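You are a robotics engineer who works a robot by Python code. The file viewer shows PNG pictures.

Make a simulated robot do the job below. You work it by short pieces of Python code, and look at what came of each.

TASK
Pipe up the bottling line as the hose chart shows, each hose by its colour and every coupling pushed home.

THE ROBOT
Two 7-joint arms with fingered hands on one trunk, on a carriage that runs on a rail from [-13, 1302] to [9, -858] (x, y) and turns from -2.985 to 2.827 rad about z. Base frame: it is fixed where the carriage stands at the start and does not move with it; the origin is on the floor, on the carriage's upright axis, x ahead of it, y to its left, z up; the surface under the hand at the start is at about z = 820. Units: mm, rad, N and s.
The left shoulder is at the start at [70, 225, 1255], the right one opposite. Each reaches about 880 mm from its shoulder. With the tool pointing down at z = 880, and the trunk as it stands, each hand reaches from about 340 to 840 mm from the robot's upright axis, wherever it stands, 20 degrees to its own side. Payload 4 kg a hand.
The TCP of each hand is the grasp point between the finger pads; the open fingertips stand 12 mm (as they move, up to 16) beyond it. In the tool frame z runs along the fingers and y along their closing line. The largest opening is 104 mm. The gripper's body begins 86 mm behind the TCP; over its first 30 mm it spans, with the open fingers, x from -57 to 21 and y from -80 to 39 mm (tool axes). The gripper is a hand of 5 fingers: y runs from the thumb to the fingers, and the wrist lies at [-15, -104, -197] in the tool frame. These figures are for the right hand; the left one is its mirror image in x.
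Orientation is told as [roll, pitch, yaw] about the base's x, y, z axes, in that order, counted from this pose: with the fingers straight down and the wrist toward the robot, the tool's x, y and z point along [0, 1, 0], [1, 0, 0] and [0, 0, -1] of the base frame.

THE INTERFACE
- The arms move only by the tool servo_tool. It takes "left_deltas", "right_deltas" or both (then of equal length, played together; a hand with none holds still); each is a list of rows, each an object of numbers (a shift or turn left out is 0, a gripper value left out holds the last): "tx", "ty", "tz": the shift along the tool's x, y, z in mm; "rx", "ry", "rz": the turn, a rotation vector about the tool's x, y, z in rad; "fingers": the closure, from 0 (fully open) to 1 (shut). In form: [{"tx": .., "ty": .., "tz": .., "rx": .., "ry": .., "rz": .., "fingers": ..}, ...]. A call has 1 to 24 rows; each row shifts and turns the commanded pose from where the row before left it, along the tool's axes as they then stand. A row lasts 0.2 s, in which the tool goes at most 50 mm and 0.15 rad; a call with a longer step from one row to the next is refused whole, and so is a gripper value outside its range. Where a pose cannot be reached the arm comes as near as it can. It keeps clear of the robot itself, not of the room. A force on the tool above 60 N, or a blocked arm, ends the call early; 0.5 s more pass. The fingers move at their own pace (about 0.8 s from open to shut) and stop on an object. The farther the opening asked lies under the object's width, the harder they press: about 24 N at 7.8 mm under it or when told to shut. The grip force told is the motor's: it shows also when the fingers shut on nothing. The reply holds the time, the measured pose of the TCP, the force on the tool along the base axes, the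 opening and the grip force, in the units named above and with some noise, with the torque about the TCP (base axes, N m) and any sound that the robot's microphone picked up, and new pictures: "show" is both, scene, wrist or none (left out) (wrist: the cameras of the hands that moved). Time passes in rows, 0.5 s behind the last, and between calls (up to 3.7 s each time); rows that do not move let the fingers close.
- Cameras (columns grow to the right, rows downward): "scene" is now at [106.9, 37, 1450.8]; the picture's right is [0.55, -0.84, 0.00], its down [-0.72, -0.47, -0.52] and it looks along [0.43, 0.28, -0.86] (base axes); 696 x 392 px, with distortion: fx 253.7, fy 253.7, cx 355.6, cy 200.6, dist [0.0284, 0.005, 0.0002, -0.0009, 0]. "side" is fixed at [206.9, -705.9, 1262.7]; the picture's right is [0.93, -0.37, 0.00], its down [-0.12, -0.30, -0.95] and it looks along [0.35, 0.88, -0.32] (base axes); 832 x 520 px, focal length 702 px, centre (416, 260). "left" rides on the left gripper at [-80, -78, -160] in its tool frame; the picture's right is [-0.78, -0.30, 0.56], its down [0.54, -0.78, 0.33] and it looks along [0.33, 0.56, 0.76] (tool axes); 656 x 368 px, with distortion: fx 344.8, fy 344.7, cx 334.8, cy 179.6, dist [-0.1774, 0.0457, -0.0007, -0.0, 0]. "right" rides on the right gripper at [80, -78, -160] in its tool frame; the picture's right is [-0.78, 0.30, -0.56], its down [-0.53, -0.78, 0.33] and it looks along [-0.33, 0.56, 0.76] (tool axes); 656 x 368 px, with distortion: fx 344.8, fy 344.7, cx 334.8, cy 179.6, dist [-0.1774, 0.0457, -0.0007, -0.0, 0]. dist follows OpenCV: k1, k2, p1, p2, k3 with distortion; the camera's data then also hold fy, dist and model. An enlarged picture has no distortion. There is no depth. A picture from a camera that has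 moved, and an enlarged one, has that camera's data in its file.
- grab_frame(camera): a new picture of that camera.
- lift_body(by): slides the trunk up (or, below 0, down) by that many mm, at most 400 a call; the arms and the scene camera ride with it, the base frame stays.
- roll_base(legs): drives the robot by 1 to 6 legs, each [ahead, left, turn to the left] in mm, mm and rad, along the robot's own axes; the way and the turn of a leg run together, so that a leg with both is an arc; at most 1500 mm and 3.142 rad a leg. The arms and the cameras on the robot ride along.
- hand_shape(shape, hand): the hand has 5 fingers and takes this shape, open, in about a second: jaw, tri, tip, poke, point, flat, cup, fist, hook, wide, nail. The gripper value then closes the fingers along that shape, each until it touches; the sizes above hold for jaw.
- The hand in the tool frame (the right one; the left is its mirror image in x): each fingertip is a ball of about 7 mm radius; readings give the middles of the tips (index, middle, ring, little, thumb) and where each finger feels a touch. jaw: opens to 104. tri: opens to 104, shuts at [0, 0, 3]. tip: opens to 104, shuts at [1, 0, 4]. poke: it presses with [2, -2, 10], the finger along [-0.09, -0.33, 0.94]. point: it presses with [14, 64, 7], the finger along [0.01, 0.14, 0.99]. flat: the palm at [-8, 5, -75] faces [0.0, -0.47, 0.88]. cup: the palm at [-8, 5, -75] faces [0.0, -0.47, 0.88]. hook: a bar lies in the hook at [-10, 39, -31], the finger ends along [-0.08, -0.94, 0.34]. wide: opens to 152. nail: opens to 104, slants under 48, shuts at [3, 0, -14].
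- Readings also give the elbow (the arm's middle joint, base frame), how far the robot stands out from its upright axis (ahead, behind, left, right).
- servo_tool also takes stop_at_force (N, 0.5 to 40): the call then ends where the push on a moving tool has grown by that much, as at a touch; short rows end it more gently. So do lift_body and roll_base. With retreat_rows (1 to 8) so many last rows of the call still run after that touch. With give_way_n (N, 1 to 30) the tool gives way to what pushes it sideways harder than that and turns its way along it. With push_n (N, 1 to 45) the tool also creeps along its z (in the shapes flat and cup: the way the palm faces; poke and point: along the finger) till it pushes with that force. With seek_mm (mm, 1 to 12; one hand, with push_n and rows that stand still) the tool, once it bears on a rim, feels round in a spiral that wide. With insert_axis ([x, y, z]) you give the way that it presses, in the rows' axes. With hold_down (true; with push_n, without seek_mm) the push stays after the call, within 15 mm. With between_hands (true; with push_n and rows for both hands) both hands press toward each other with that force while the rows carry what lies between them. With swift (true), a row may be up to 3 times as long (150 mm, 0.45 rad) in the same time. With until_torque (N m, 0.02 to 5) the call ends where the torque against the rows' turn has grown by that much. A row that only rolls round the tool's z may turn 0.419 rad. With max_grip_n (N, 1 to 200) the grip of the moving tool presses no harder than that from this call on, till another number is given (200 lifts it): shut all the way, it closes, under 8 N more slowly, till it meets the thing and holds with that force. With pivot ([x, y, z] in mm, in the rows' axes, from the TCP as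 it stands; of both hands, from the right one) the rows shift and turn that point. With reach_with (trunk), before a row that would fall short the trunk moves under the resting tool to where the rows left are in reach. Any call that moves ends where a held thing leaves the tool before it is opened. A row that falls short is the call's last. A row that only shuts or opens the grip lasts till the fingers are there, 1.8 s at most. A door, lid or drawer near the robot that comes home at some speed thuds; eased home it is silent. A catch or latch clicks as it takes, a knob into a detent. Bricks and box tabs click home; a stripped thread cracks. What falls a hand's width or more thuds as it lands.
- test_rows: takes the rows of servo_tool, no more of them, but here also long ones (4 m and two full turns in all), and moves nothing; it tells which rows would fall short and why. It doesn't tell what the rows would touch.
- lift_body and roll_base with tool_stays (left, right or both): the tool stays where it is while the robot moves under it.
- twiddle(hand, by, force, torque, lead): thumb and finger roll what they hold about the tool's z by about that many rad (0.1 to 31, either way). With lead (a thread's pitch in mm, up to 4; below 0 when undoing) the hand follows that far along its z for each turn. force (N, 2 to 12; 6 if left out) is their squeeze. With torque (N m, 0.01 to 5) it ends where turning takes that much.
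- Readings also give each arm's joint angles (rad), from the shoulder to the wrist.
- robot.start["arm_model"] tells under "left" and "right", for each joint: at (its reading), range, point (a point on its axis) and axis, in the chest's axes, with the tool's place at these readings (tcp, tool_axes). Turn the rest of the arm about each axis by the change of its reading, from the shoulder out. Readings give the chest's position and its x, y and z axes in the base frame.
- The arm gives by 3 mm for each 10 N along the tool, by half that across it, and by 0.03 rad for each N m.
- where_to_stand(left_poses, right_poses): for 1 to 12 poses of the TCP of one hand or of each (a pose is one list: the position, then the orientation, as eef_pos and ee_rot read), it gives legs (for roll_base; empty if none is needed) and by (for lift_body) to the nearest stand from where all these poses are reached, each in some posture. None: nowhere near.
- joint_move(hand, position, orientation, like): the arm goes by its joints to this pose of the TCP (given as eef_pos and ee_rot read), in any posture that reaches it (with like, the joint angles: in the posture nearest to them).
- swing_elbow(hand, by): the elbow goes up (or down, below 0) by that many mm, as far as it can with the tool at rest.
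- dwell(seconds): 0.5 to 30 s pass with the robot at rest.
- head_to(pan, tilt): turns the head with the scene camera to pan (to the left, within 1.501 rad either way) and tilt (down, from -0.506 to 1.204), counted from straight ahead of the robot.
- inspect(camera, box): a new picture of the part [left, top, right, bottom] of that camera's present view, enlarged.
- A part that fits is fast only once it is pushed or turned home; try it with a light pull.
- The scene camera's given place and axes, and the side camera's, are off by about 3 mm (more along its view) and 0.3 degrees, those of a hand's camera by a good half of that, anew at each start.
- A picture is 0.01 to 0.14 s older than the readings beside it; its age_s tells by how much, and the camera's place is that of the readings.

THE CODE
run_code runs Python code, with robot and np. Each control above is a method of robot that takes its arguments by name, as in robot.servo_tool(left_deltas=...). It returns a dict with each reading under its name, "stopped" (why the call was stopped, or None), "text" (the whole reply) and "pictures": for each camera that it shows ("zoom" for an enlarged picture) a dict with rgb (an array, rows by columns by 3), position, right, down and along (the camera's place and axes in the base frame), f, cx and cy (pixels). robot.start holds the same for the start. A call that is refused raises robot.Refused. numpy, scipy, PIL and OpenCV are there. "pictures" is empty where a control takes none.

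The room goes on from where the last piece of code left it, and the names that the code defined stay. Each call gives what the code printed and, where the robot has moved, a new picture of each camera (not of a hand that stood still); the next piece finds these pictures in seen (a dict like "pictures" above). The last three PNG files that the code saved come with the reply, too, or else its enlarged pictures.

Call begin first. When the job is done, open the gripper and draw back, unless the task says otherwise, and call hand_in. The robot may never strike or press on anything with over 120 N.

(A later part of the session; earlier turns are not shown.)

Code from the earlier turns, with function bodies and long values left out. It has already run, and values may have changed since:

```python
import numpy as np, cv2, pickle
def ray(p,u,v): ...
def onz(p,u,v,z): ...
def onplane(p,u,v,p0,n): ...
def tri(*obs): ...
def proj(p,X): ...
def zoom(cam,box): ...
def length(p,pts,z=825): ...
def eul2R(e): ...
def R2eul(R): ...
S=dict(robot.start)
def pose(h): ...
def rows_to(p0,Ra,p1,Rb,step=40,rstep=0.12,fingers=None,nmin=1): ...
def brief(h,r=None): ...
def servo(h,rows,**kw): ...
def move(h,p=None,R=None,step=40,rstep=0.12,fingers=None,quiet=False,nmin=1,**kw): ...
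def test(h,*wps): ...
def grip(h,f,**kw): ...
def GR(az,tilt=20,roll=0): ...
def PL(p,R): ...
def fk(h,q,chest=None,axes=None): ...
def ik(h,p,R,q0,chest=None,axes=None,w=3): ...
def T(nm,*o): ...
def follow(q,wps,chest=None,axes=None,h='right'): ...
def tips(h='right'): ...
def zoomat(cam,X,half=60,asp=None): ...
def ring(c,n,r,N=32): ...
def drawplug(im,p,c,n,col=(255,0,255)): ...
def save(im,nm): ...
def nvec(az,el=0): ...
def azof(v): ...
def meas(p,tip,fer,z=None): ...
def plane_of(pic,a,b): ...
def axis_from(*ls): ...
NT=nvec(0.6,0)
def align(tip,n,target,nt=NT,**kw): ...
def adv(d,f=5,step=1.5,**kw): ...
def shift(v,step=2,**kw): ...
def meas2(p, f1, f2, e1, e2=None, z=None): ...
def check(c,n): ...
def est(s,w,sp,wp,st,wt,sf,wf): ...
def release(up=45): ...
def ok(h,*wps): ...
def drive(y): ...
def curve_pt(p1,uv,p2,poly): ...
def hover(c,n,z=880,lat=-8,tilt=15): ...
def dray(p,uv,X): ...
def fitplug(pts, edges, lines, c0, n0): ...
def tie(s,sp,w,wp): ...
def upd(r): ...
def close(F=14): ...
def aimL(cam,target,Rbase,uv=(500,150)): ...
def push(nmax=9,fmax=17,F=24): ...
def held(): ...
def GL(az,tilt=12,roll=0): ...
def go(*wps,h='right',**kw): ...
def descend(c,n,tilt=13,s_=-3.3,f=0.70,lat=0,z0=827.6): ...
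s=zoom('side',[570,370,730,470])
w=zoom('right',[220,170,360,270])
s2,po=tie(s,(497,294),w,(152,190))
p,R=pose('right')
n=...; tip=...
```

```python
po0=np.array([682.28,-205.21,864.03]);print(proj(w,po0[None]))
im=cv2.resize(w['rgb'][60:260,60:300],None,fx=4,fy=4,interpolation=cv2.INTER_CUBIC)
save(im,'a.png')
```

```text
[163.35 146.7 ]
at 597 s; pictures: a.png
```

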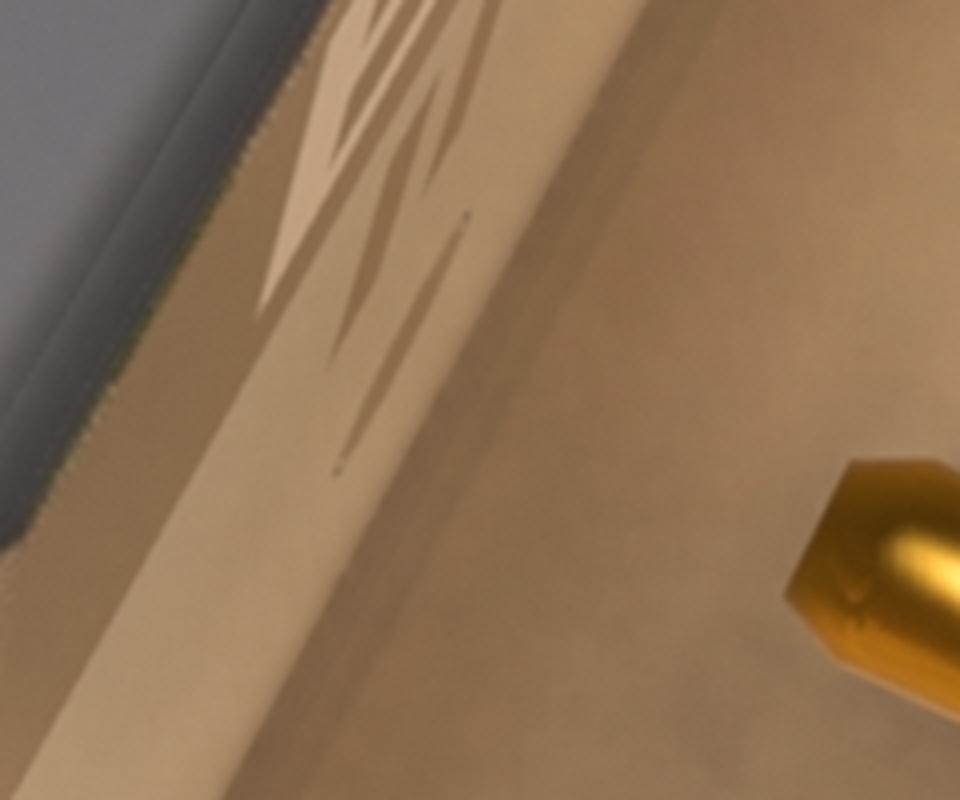

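```python
s2,po=tie(s,(497,294),w,(160.4,145.8))
p,R=pose('right')
tip,n=fitplug([(w,(264,195),0),(w,(358,235.5),15),(s2,(199,363),53)],[(w,(410,194),9.4),(w,(525,251),9.4),(w,(340,295),9.4),(w,(370,310),9.4),(s2,(280,294),9.4),(s2,(320,287),9.4)],[],p+33*NT,NT)
print('tip in tool',R.T@(tip-p),'gap',po-tip)
assert abs(azof(n))<8 and abs(n[2])<0.15 and np.abs((po-tip)[1:]).max()<4
align(tip,n,po-4*NT,step=5);held()
push()
s=zoom('side',[570,370,730,470]);w=zoom('right',[220,170,360,270])
save(s['rgb'],'a.png');save(w['rgb'],'b.png');print(S.get('right_touch'))
```

```text
shift [-1.54  1.02 -0.56] port [ 682.72 -205.1   864.12]
fit [ 664.71 -205.52  863.75   -1.15   -0.96] res [-0.56 -0.37  0.17  0.34  0.16 -0.1   0.22 -0.12  0.08  0.09 -0.1  -0.24 -0.13  0.13 -0.11]
tip in tool [30.51  0.59 15.82] gap [18.01  0.42  0.38]
right t 597.6 pos [ 644.3 -205.9  871.2] rot [0.27, 0.002, -1.527] F [-0.4  0.9 -0.7] w 12.5 gf 12.1 stop None
right t 599.5 pos [ 655.6 -205.9  870. ] rot [0.27, 0.0, -1.527] F [-2.4 -1.2 -0.3] w 11.0 gf 12.3 stop None
['right_moment: [-0.04, -0.01, -0.04]'] [[9.8, 7.7, 5.2], [-9.3, 7.9, 2.7], None, None, [-0.3, -9.7, 4.4]]
right t 601.0 pos [ 657.  -205.1  870.7] rot [0.268, 0.0, -1.527] F [-5.5 -0.1  0. ] w 10.8 gf 23.7 stop None
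right t 601.9 pos [ 661.6 -205.2  870.2] rot [0.269, 0.0, -1.532] F [-3.9 -1.5 -0.2] w 10.8 gf 24.1 stop None
right t 602.9 pos [ 661.6 -205.4  870.5] rot [0.267, 0.0, -1.532] F [-8.9 -0.1  0.5] w 10.7 gf 24.0 stop None
right t 603.8 pos [ 661.7 -205.5  871.3] rot [0.264, 0.001, -1.533] F [-12.8   0.3   1.7] w 10.8 gf 23.8 stop None
right t 604.9 pos [ 664.5 -205.5  871.5] rot [0.262, 0.001, -1.535] F [-16.3   0.1   1. ] w 10.7 gf 24.3 stop None
right t 606.0 pos [ 669.3 -205.4  870.5] rot [0.264, 0.001, -1.535] F [-15.3   0.    2.5] w 9.8 gf 24.1 stop None
right t 607.0 pos [ 669. -206.  872.] rot [0.258, -0.001, -1.536] F [-17.8  -0.7   0.1] w 9.7 gf 24.5 stop None
[[7.4, 9.6, 5.6], [-7.0, 7.7, 3.9], None, None, [-5.2, -9.9, 3.2]]
at 607 s; pictures: scene, right, side, a.png, b.png
```

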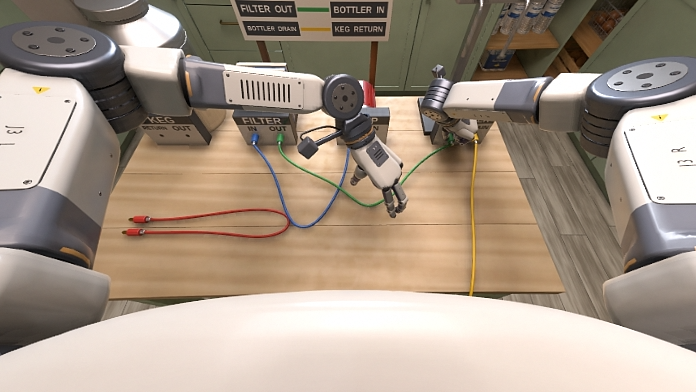

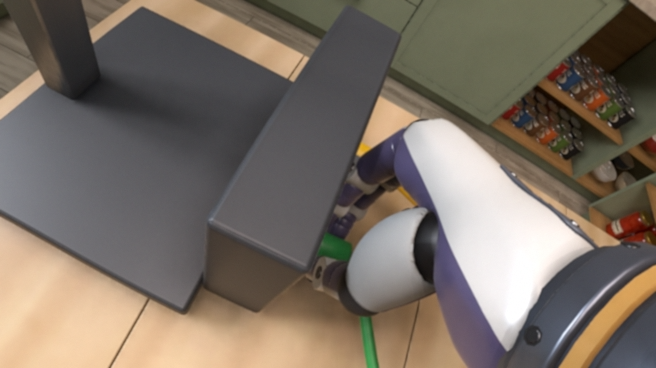

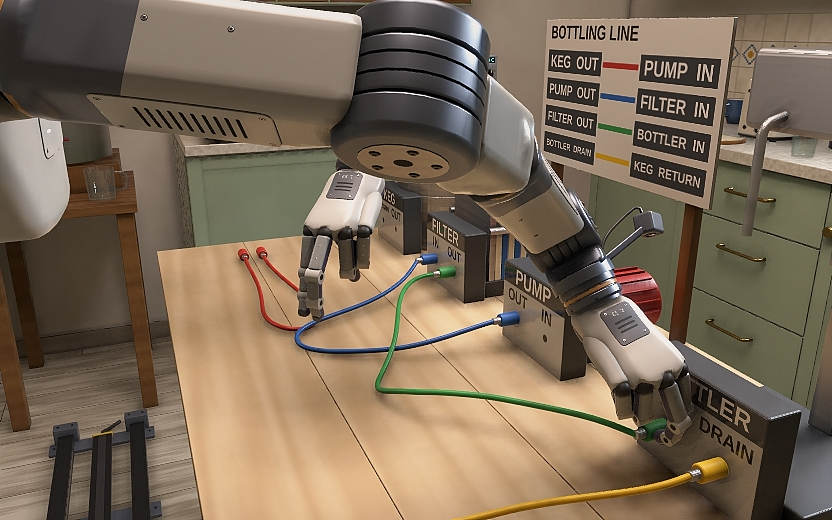

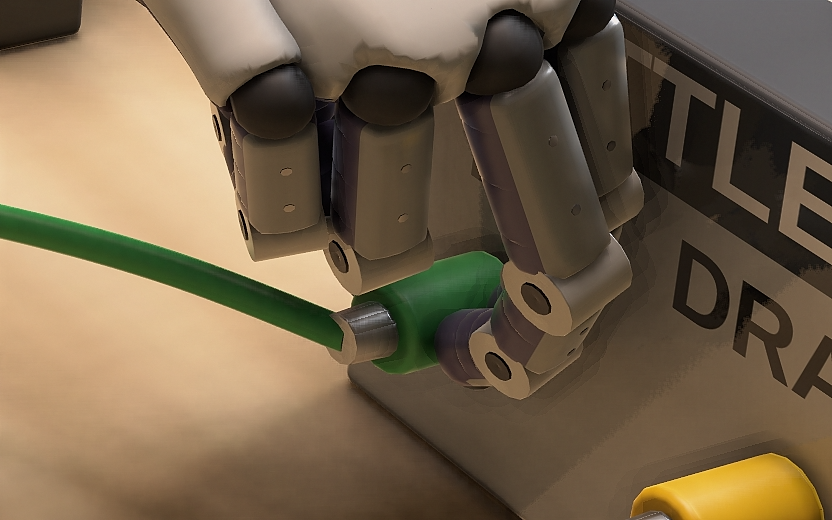

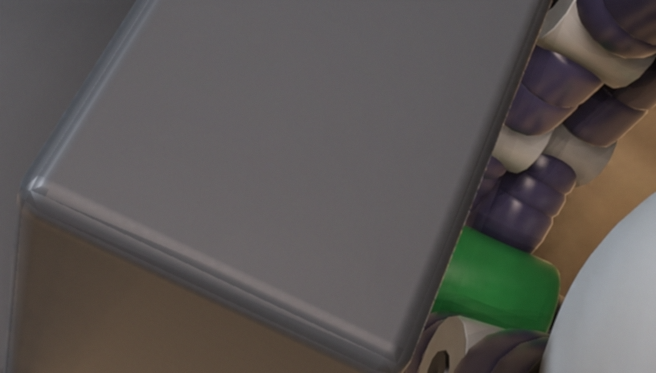

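```python
release()
go(([627,-205,920],GR(0.6,17)),step=15)
s=zoom('side',[620,400,700,450]);w=zoomat('right',po-14*NT,50)
im=drawplug(s['rgb'].copy(),tie(zoom('side',[570,370,730,470]),(497,294),w,tuple(proj(w,po[None]).ravel()))[0] if False else s,po-14*NT+np.array([1.6,-1.05,0.65]),NT)
save(im,'a.png');save(w['rgb'],'b.png');save(drawplug(w['rgb'].copy(),w,po-14*NT,NT),'c.png')
```

```text
right t 608.2 pos [ 668.1 -205.1  871.5] rot [0.266, -0.001, -1.531] F [-7.1 -0.5 -0.5] w 9.5 gf 24.3 stop None
right t 611.3 pos [ 656.8 -205.1  871.7] rot [0.273, 0.001, -1.527] F [-0.6 -0.1  0.4] w 33.2 gf 0.0 stop None
right t 612.9 pos [ 632.8 -205.4  916.8] rot [0.273, 0.001, -1.527] F [-0.7 -0.1 -0.2] w 33.0 gf 0.1 stop None
right t 613.5 pos [ 626.9 -205.7  919.6] rot [0.295, 0.0, -1.562] F [ 0.6  1.3 -0.8] w 33.0 gf 0.0 stop None
at 614 s; pictures: scene, right, side, a.png, b.png, c.png
```

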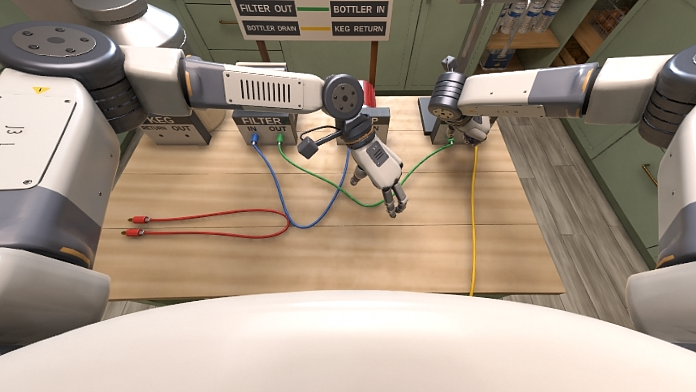

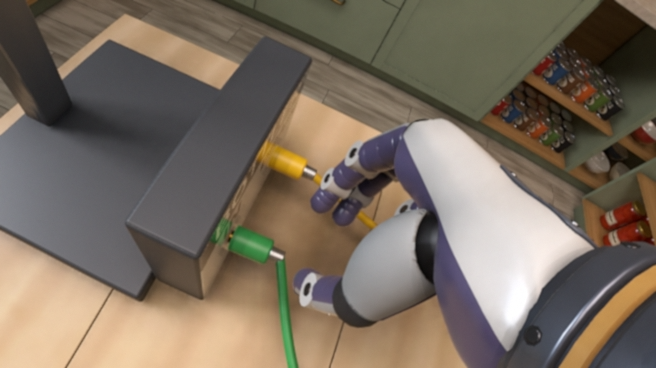

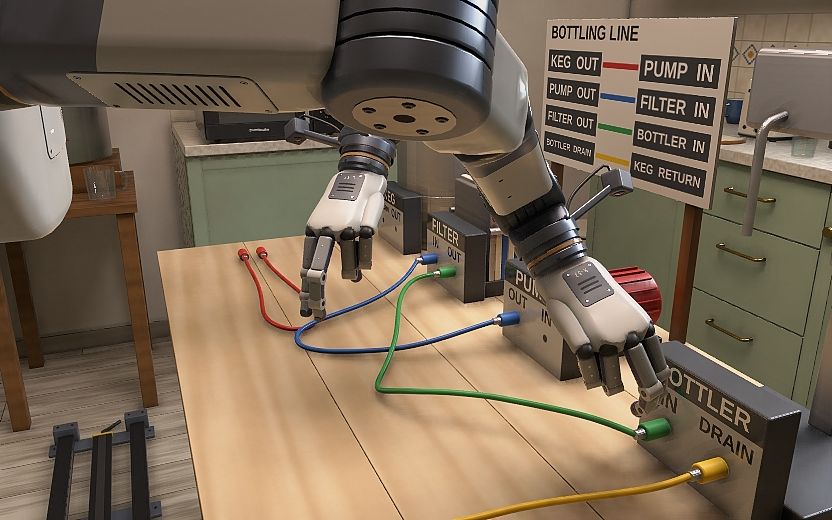

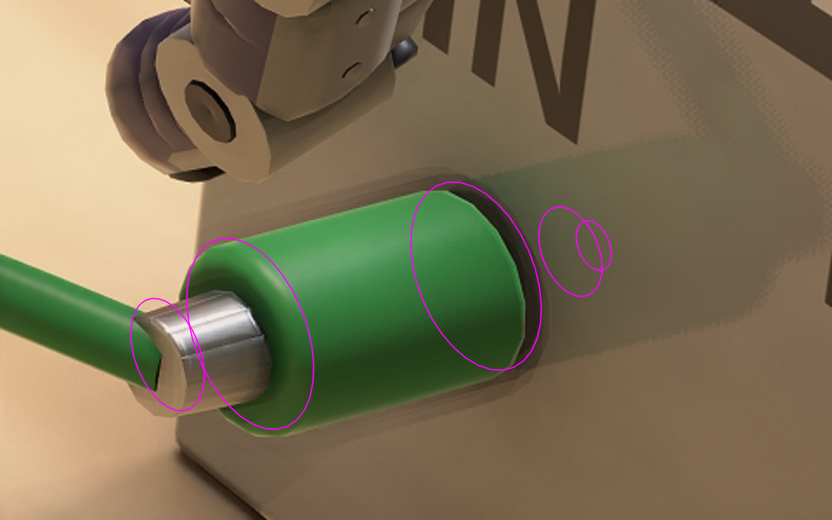

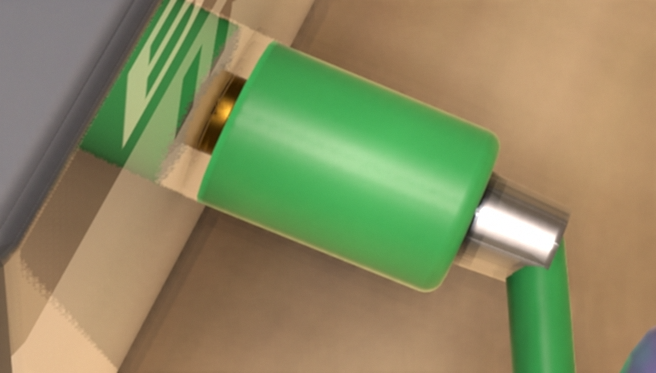

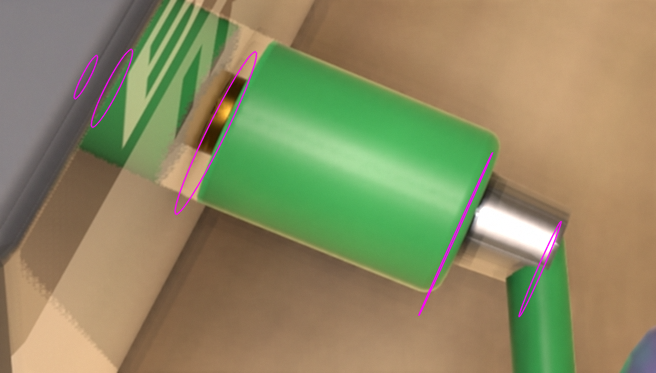

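```python
cg=po-16.5*NT
R=GR(0.6,14)
pt=cg-7.0*NT;pt[2]=870.0
go((pt+np.array([-8,0,25]),R),step=12,fingers=0.70)
move('right',pt,R,step=5,stop_at_force=4)
print(S['stopped'])
wz=check(cg,NT)
```

```text
right t 614.6 pos [ 650.8 -204.   894.9] rot [0.245, 0.001, -1.557] F [0.2 0.4 0.8] w 31.2 gf 0.1 stop None
right t 616.2 pos [ 661.3 -206.2  869.9] rot [0.244, -0.001, -1.566] F [ 0.1 -0.1 -0.2] w 31.2 gf 0.0 stop None
None
tips along [  4.59 -11.81  -3.74] z [868.82 864.33 867.67]
at 616 s; pictures: scene, right, side, a.png
```

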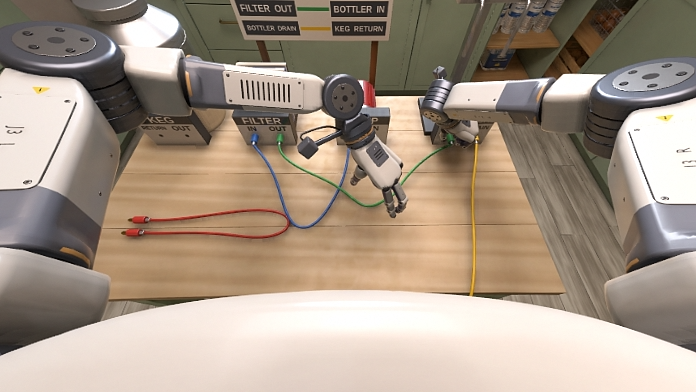

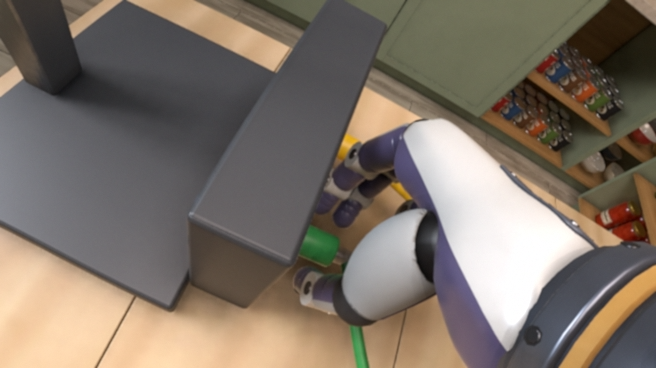

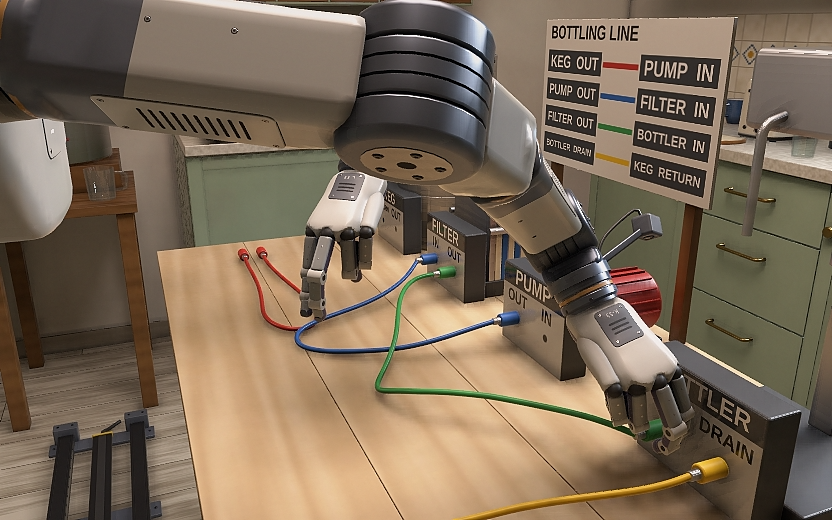

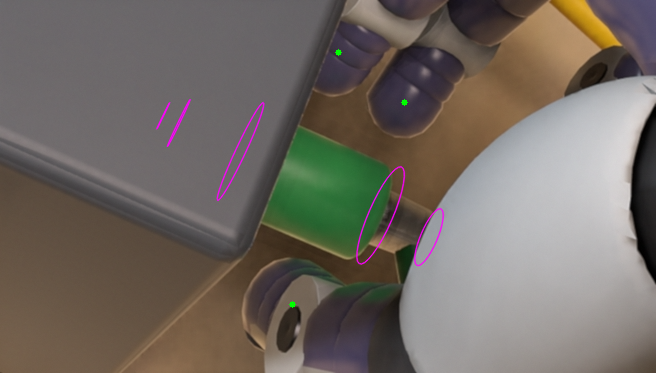

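```python
shift(-4*NT)
tp=tips();print((tp[[0,1,4]]-cg)@NT)
if ((tp[0]-cg)@NT)>2.5:
    shift(-1.5*NT);tp=tips();print((tp[[0,1,4]]-cg)@NT)
close(24)
for i in range(9):
    Fc=np.array(S['right_contact_force']);side=np.array([0,Fc[1],Fc[2]])
    side=0.35*side if np.linalg.norm(side)>1.5 else 0*side
    shift(2.5*NT+side,step=1,stop_at_force=12);held()
    if S['stopped'] or S['right_contact_force'][0]<-18: break
print(S['right_touch'])
s=zoom('side',[620,400,700,450]);save(drawplug(s['rgb'].copy(),s,po-14*NT+np.array([1.6,-1.05,0.65]),NT),'a.png')
```

```text
right t 616.8 pos [ 657.  -207.3  870.4] rot [0.246, -0.001, -1.566] F [-0.2 -0.9  0.5] w 31.2 gf 0.1 stop None
[  0.28 -16.11  -8.04]
right t 618.8 pos [ 655.7 -205.7  870.1] rot [0.246, -0.001, -1.566] F [ 0.8 -0.6  0.2] w 9.6 gf 24.1 stop None
[[9.3, 6.8, 4.2], [-6.4, 6.5, 5.3], None, None, [-0.1, -10.5, 3.9]] [[9.3, 11.4, 4.0], [-9.4, 9.4, 3.6], [-25.2, -7.3, -61.7], [-35.7, -7.5, -69.0], [0.1, -16.2, 3.3]]
right t 619.8 pos [ 655.8 -206.   870.2] rot [0.245, 0.0, -1.569] F [-6.  -2.2  0.9] w 7.8 gf 23.8 stop None
right t 620.8 pos [ 656.7 -207.3  870.3] rot [0.239, -0.001, -1.567] F [-10.2   0.2   1.2] w 8.5 gf 24.2 stop None
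right t 621.5 pos [ 657.  -207.2  870.4] rot [0.239, -0.003, -1.569] F [-11.6  -0.4   1.1] w 8.5 gf 23.6 stop None
right t 622.3 pos [ 659.1 -207.2  870.2] rot [0.237, -0.003, -1.569] F [-13.   -2.3   0.6] w 9.0 gf 24.1 stop None
right t 623.4 pos [ 661.  -206.9  870.1] rot [0.237, -0.002, -1.569] F [-17.3  -0.7   2.7] w 8.9 gf 24.3 stop None
right t 624.3 pos [ 661.  -206.9  872.2] rot [0.237, -0.003, -1.571] F [-20.4  -0.7   1.3] w 8.5 gf 24.0 stop None
[[10.6, 4.9, 5.9], [-7.9, 5.7, 5.2], None, None, [-3.7, -12.3, 4.7]]
at 624 s; pictures: scene, right, side, a.png
```

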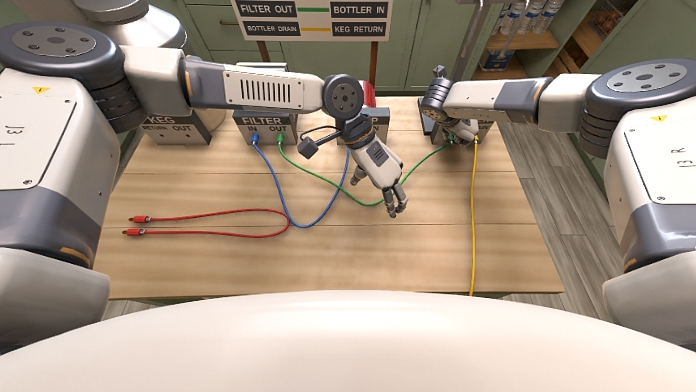

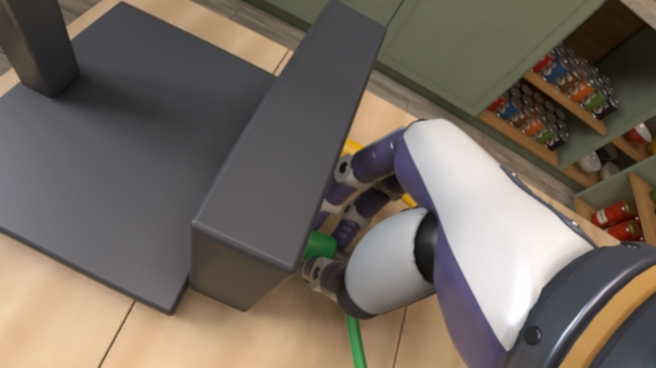

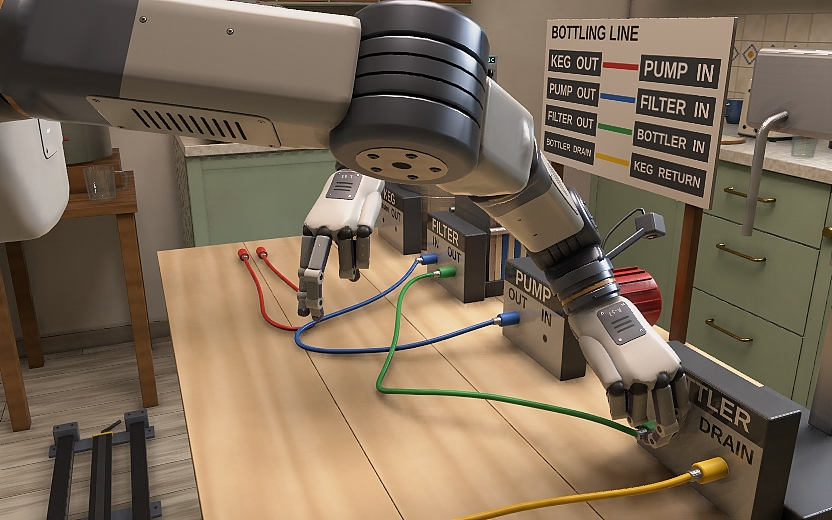

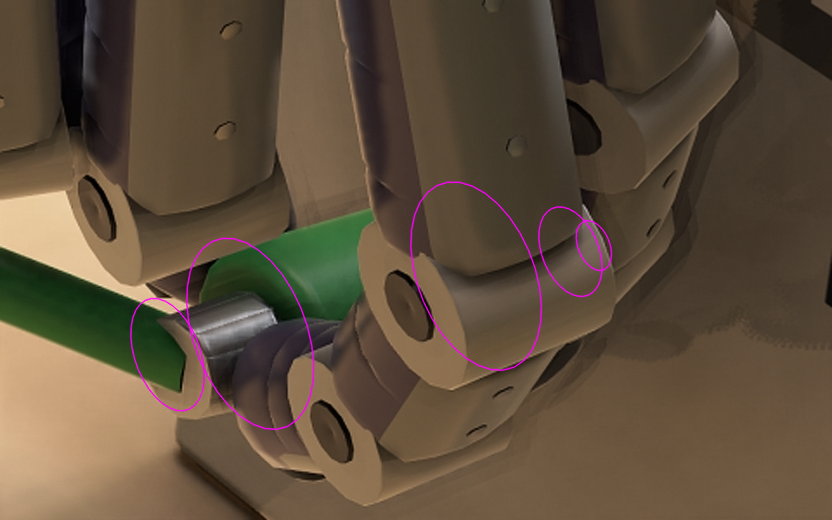

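```python
release()
go(([627,-205,920],GR(0.6,17)),step=15)
s=zoom('side',[620,400,700,450]);w=zoomat('right',po-14*NT,50)
save(s['rgb'],'a.png');save(w['rgb'],'b.png')
w2=zoomat('right',np.array([668.5,-281,864.5]),50);save(w2['rgb'],'c.png')
```

```text
right t 625.3 pos [ 661.1 -207.6  871.9] rot [0.244, -0.003, -1.568] F [-8.7 -1.2  2. ] w 8.4 gf 23.8 stop None
right t 628.9 pos [ 649.6 -206.9  873. ] rot [0.245, -0.003, -1.563] F [-0.8 -0.2 -0.1] w 34.0 gf 0.0 stop None
right t 630.5 pos [ 626.8 -206.9  915.5] rot [0.245, -0.001, -1.563] F [ 0.  -0.1  0.1] w 34.0 gf 0.0 stop None
right t 631.2 pos [ 627.3 -205.4  922.7] rot [0.296, 0.003, -1.559] F [ 0.2  0.3 -0.8] w 34.0 gf 0.1 stop None
at 631 s; pictures: scene, right, side, a.png, b.png, c.png
```

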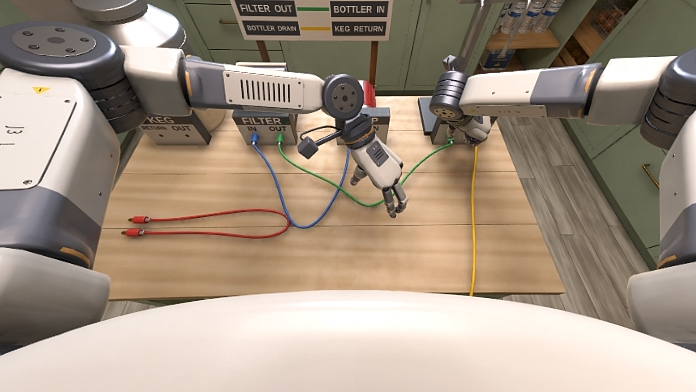

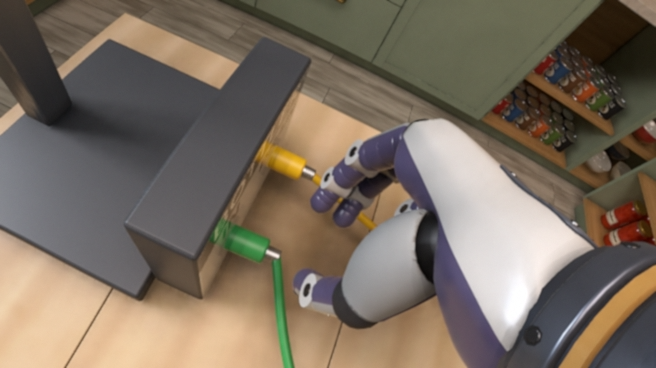

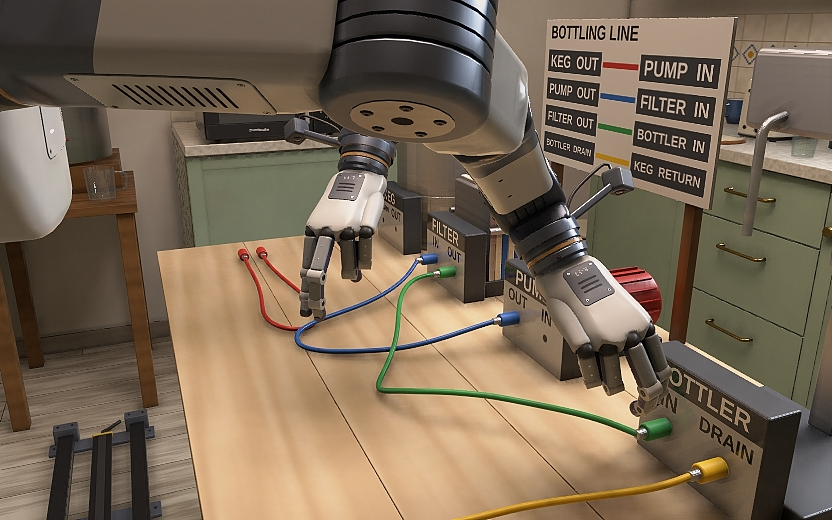

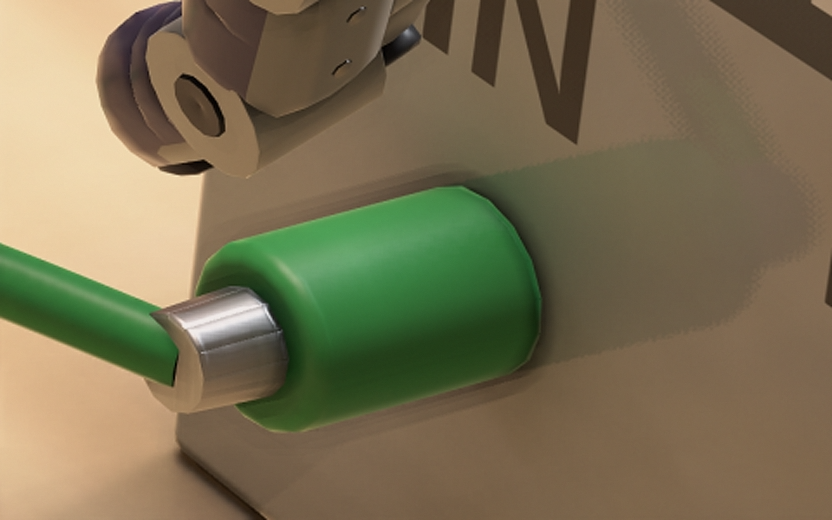

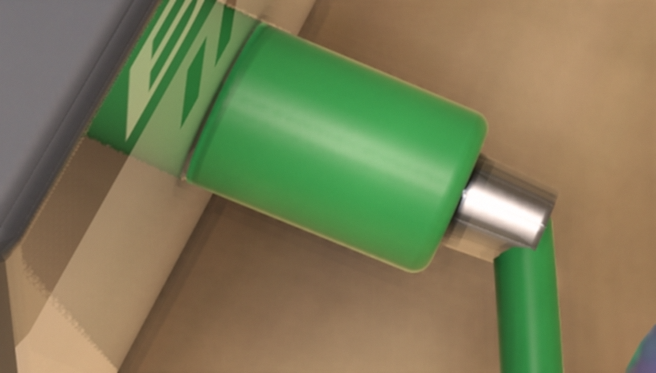

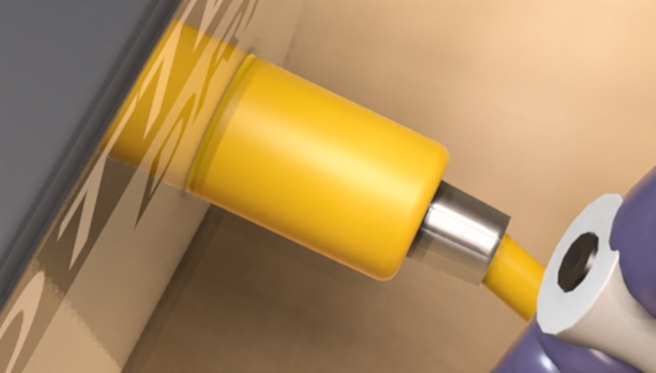

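```python
go(([560,-205,990],GR(10,14)),step=30)
go(([400,100,1080],GR(-20,0)),([380,350,1130],GR(40,0)),([340,609,1150],GR(90,0)),h='left',step=40,fingers=0.7)
go(([480,-100,1020],GR(50,14)),([450,20,1020],GR(85,14)),step=35)
print(S['right_joint angles'],S['left_joint angles'])
```

```text
right t 632.5 pos [ 560.  -206.2  987.5] rot [0.244, -0.001, -1.398] F [-0.1  0.4  0.5] w 34.0 gf 0.1 stop None
left t 633.8 pos [ 400.5  102.  1083.3] rot [0.0, -0.003, -1.922] F [-0.7 -0.9 -0.7] w 36.8 gf 0.0 stop None
left t 636.3 pos [ 380.8  349.8 1130.2] rot [0.002, 0.001, -0.872] F [ 0.7  1.1 -0.1] w 31.4 gf 0.2 stop None
left t 638.3 pos [ 340.8  609.9 1149.2] rot [-0.002, -0.002, -0.001] F [-0.1  0.5  0.7] w 31.4 gf 0.1 stop None
right t 640.0 pos [ 480.9 -100.5 1021.5] rot [0.246, -0.003, -0.698] F [-0.5  0.4  1. ] w 34.0 gf 0.0 stop None
right t 641.7 pos [ 449.7   22.1 1019.2] rot [0.239, 0.003, -0.087] F [0.6 0.5 0.3] w 34.0 gf 0.0 stop None
[1.84, 0.663, -2.044, 2.335, -2.36, 1.189, -1.07] [2.203, 2.035, -1.658, 2.108, 1.524, -1.482, 0.077]
at 642 s; pictures: scene, right, left, side
```

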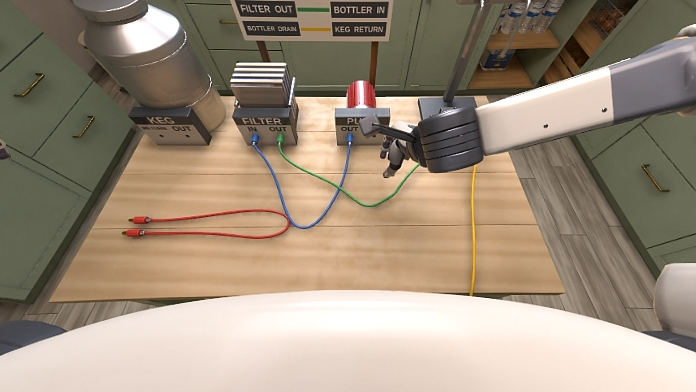

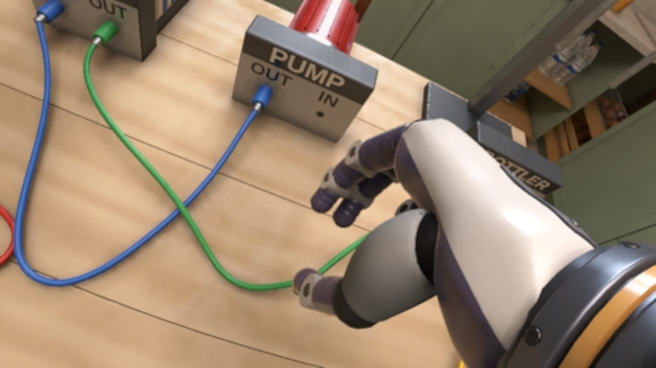

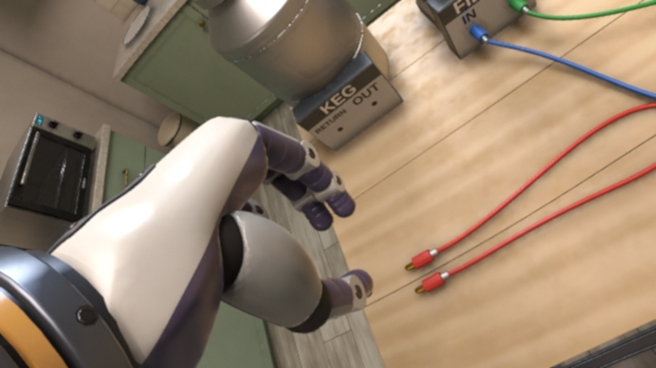

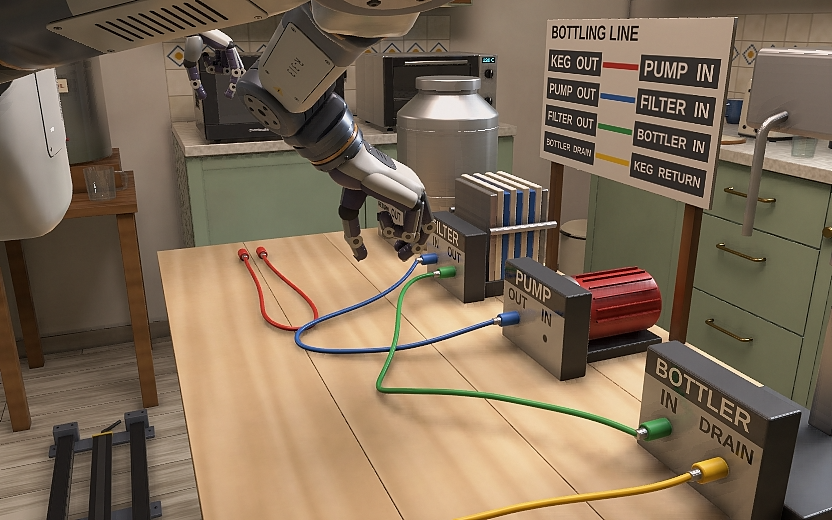

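```python
drive(520)
c=np.array([415,662,829.]);n=nvec(90)
R=GR(90,14)
test('right',([415,650,900],R),([415,659,834],R),([430,640,890],R),([520,450,900],GR(50,14)),([540,200,900],GR(10,14)),([560,40,900],GR(0.6,14)),([612,28,872],GR(0.6,14)),([670,28,871],GR(0.6,14)))
```

```text
base [-5.0, 519.0, -0.002] None
right t 644.7 pos [ 445.4  448.1 1019.8] rot [0.242, 0.002, -0.086] F [0.  0.5 0. ] w 34.0 gf 0.1 stop None
12 every row is in reach
right fingertips at the last pose, as now bent (base frame): [[680.0, 4.0, 868.0], [663.0, 5.0, 864.0], [632.0, 34.0, 918.0], [620.0, 35.0, 921.0], [671.0, 53.0, 867.0]]
at 645 s; pictures: scene, right, left, side
```

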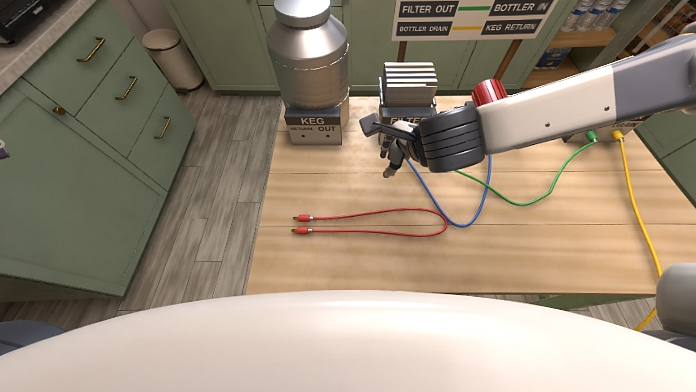

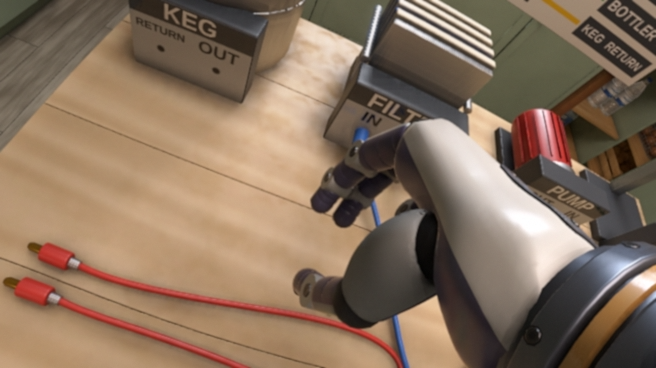

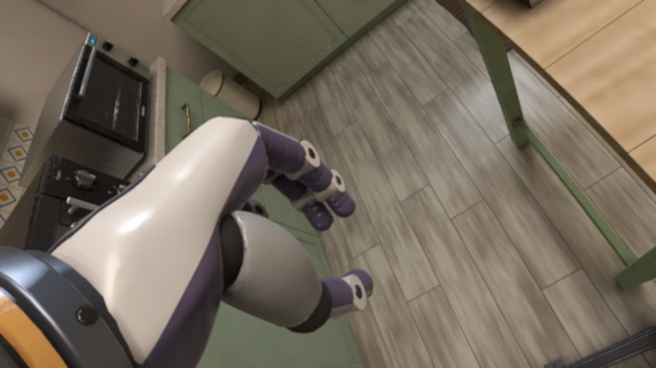

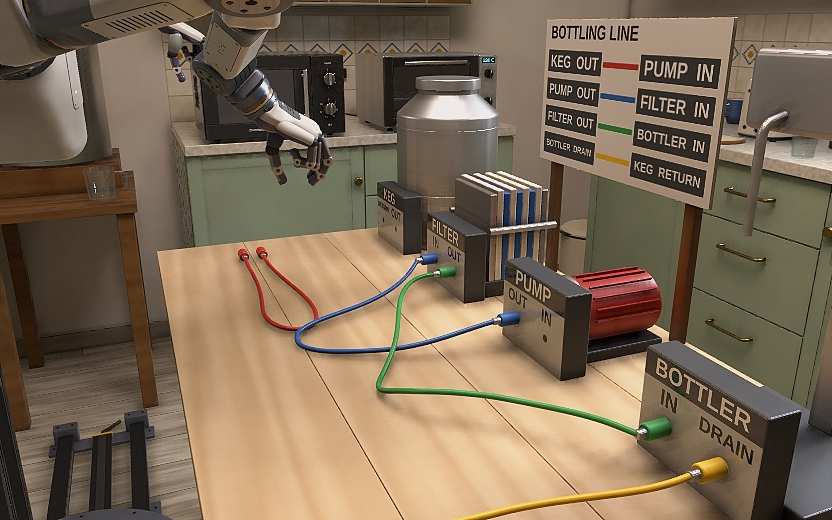

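```python
c,n=meas(seen['right'],(28,246),(79,265))
c2_,n2_=meas(seen['right'],(4,281),(60,300))
go(([430,620,950],GR(90,15)),step=30)
w=hover(c,n,z=885)
save(w['rgb'],'a.png')
print(S['right_joint angles'])
```

```text
len 53.1 az 91.9 c [409.98 655.9  829.  ]
len 53.4 az 92.1 c [374.36 655.84 829.  ]
right t 646.7 pos [430.5 621.  950.5] rot [0.261, 0.001, -0.006] F [-0.4 -0.2  0. ] w 34.0 gf 0.0 stop None
right t 647.9 pos [403.3 647.  884.9] rot [0.262, 0.001, 0.036] F [ 0.3 -0.1  0.6] w 34.0 gf 0.1 stop None
[1.475, 0.005, -2.075, 1.911, -2.578, 1.271, -0.827]
at 648 s; pictures: scene, right, side, a.png
```

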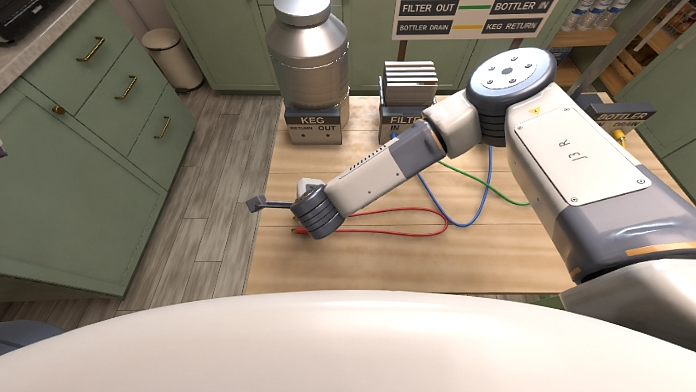

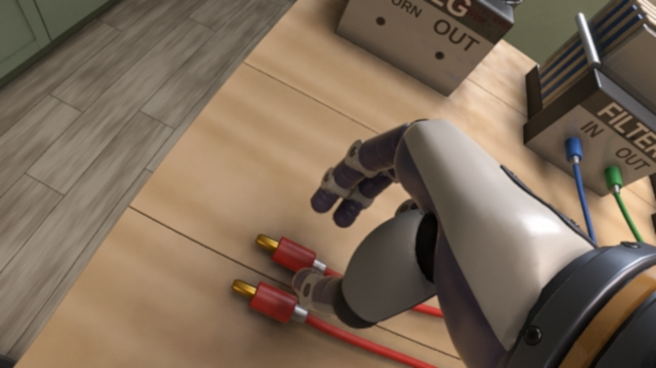

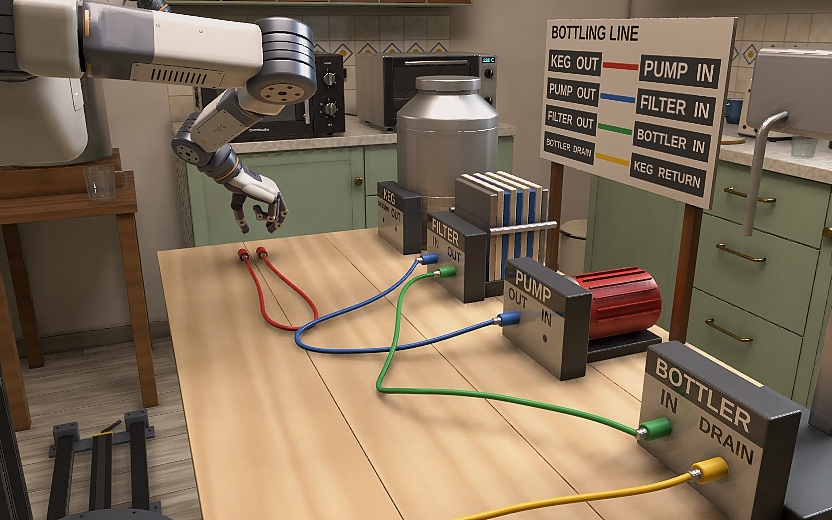

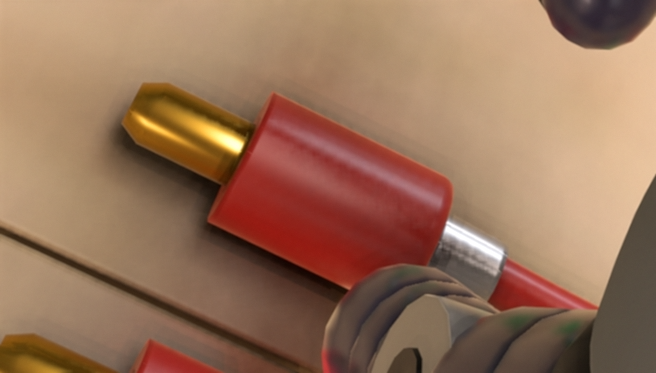

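```python
c1,n1=meas(w,(131,104),(497,278))
c2,n2=meas2(w,(274,92),(208,220),(445,178),(345,288))
c=(c1+c2)/2;n=(n1+n2);n/=np.linalg.norm(n)
descend(c,n,tilt=14,s_=-4.3,f=0.72,lat=3.0,z0=828.0)
wz=check(c,n)
print(S['right_joint angles'])
```

```text
len 53.6 az 90.6 c [407.79 654.36 829.  ]
az [np.float64(89.5), np.float64(89.3)] c [407.54 654.1  829.  ]
right t 652.3 pos [410.3 650.4 835. ] rot [0.24, 0.0, 0.003] F [ 0.7  0.2 -0.6] w 28.0 gf 0.0 stop None
target [410.66 649.93] 833.9375190177011 None
tips along [  6.69 -11.72  -2.46] z [832.72 828.83 832.06]
[1.335, -0.017, -2.096, 1.777, -2.66, 1.269, -0.853]
at 653 s; pictures: scene, right, side, a.png
```

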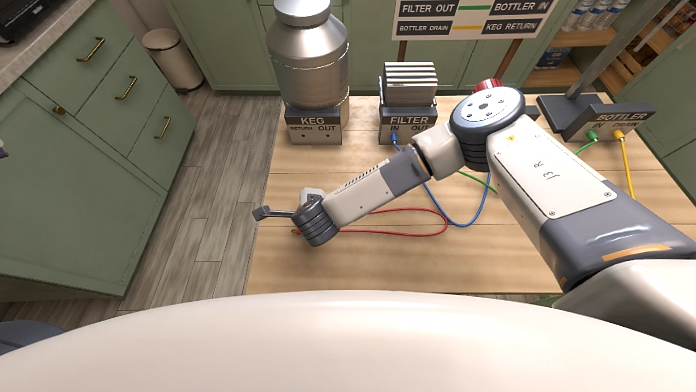

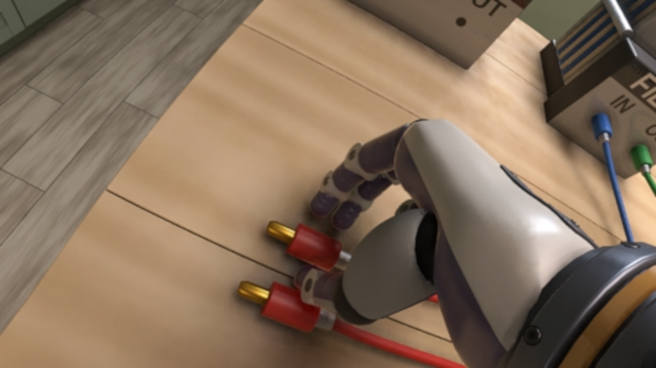

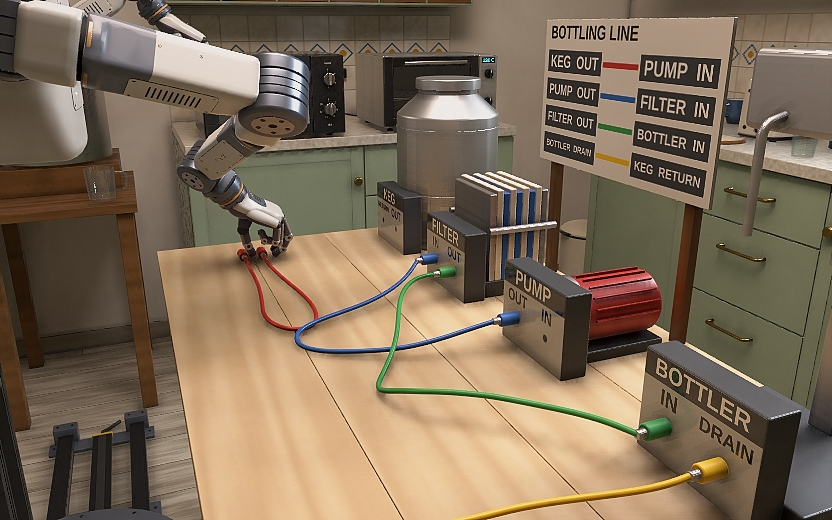

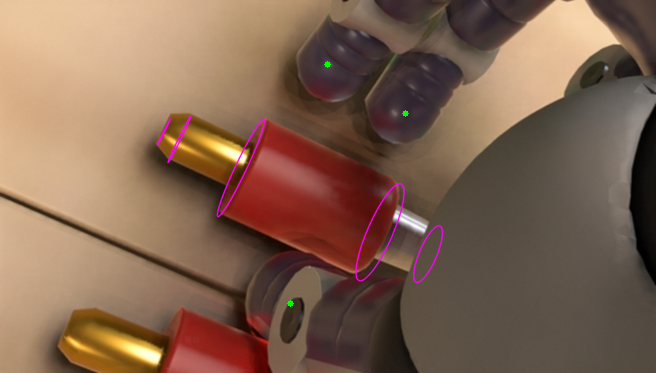

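```python
p,R=pose('right')
shift(-1.0*n-1.5*R[:,1]+np.array([0,0,-0.6]))
close(13)
p,R=pose('right')
wps=[(p+np.array([4,0,30]),R),([490,600,885],GR(72,14)),([560,480,897],GR(45,14)),([585,300,900],GR(8,14)),([580,130,900],GR(-8,14)),([580,45,893],GR(0,14)),([609,28,871],GR(0.6,14))]
ok('right',*wps)
p0,R0=p,R;rows=[]
for q,Q in wps:
    q=np.array(q,float);rows+=rows_to(p0,R0,q,Q,step=30,rstep=0.13);p0,R0=q,Q
print(len(rows))
for i in range(0,len(rows),24):
    r=servo('right',rows[i:i+24]);brief('right');held()
    if r['stopped']: raise RuntimeError(r['stopped'])
s=zoom('side',[440,280,560,355]);w=zoom('right',[160,150,360,280])
save(s['rgb'],'a.png');save(w['rgb'],'b.png');print(S.get('right_touch'))
```

```text
right t 653.4 pos [408.8 649.3 834.5] rot [0.24, 0.0, 0.002] F [0.2 0.1 0.5] w 27.9 gf 0.1 stop None
right t 655.2 pos [409.  649.1 834.8] rot [0.241, 0.001, 0.002] F [-0.2  0.5  0.1] w 14.1 gf 12.7 stop None
[[7.8, 8.1, 5.3], [-9.1, 10.2, 4.6], None, None, [0.9, -10.2, 4.1]] [[8.0, 12.7, 3.4], [-9.3, 14.2, 2.0], [-25.5, -7.5, -62.6], [-36.1, -7.4, -67.8], [0.2, -15.6, 3.4]]
29
right t 660.5 pos [575.7 129.  900.8] rot [0.251, 0.003, -1.712] F [-0.5  0.5 -1.3] w 13.6 gf 13.5 stop None
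right t 662.0 pos [606.  29. 871.] rot [0.253, 0.005, -1.565] F [-0.5 -0.7  0.2] w 13.6 gf 12.9 stop None
[[7.9, 7.7, 5.9], [-9.8, 8.6, 4.1], None, None, [0.2, -10.2, 3.7]]
at 662 s; pictures: scene, right, side, a.png, b.png
```

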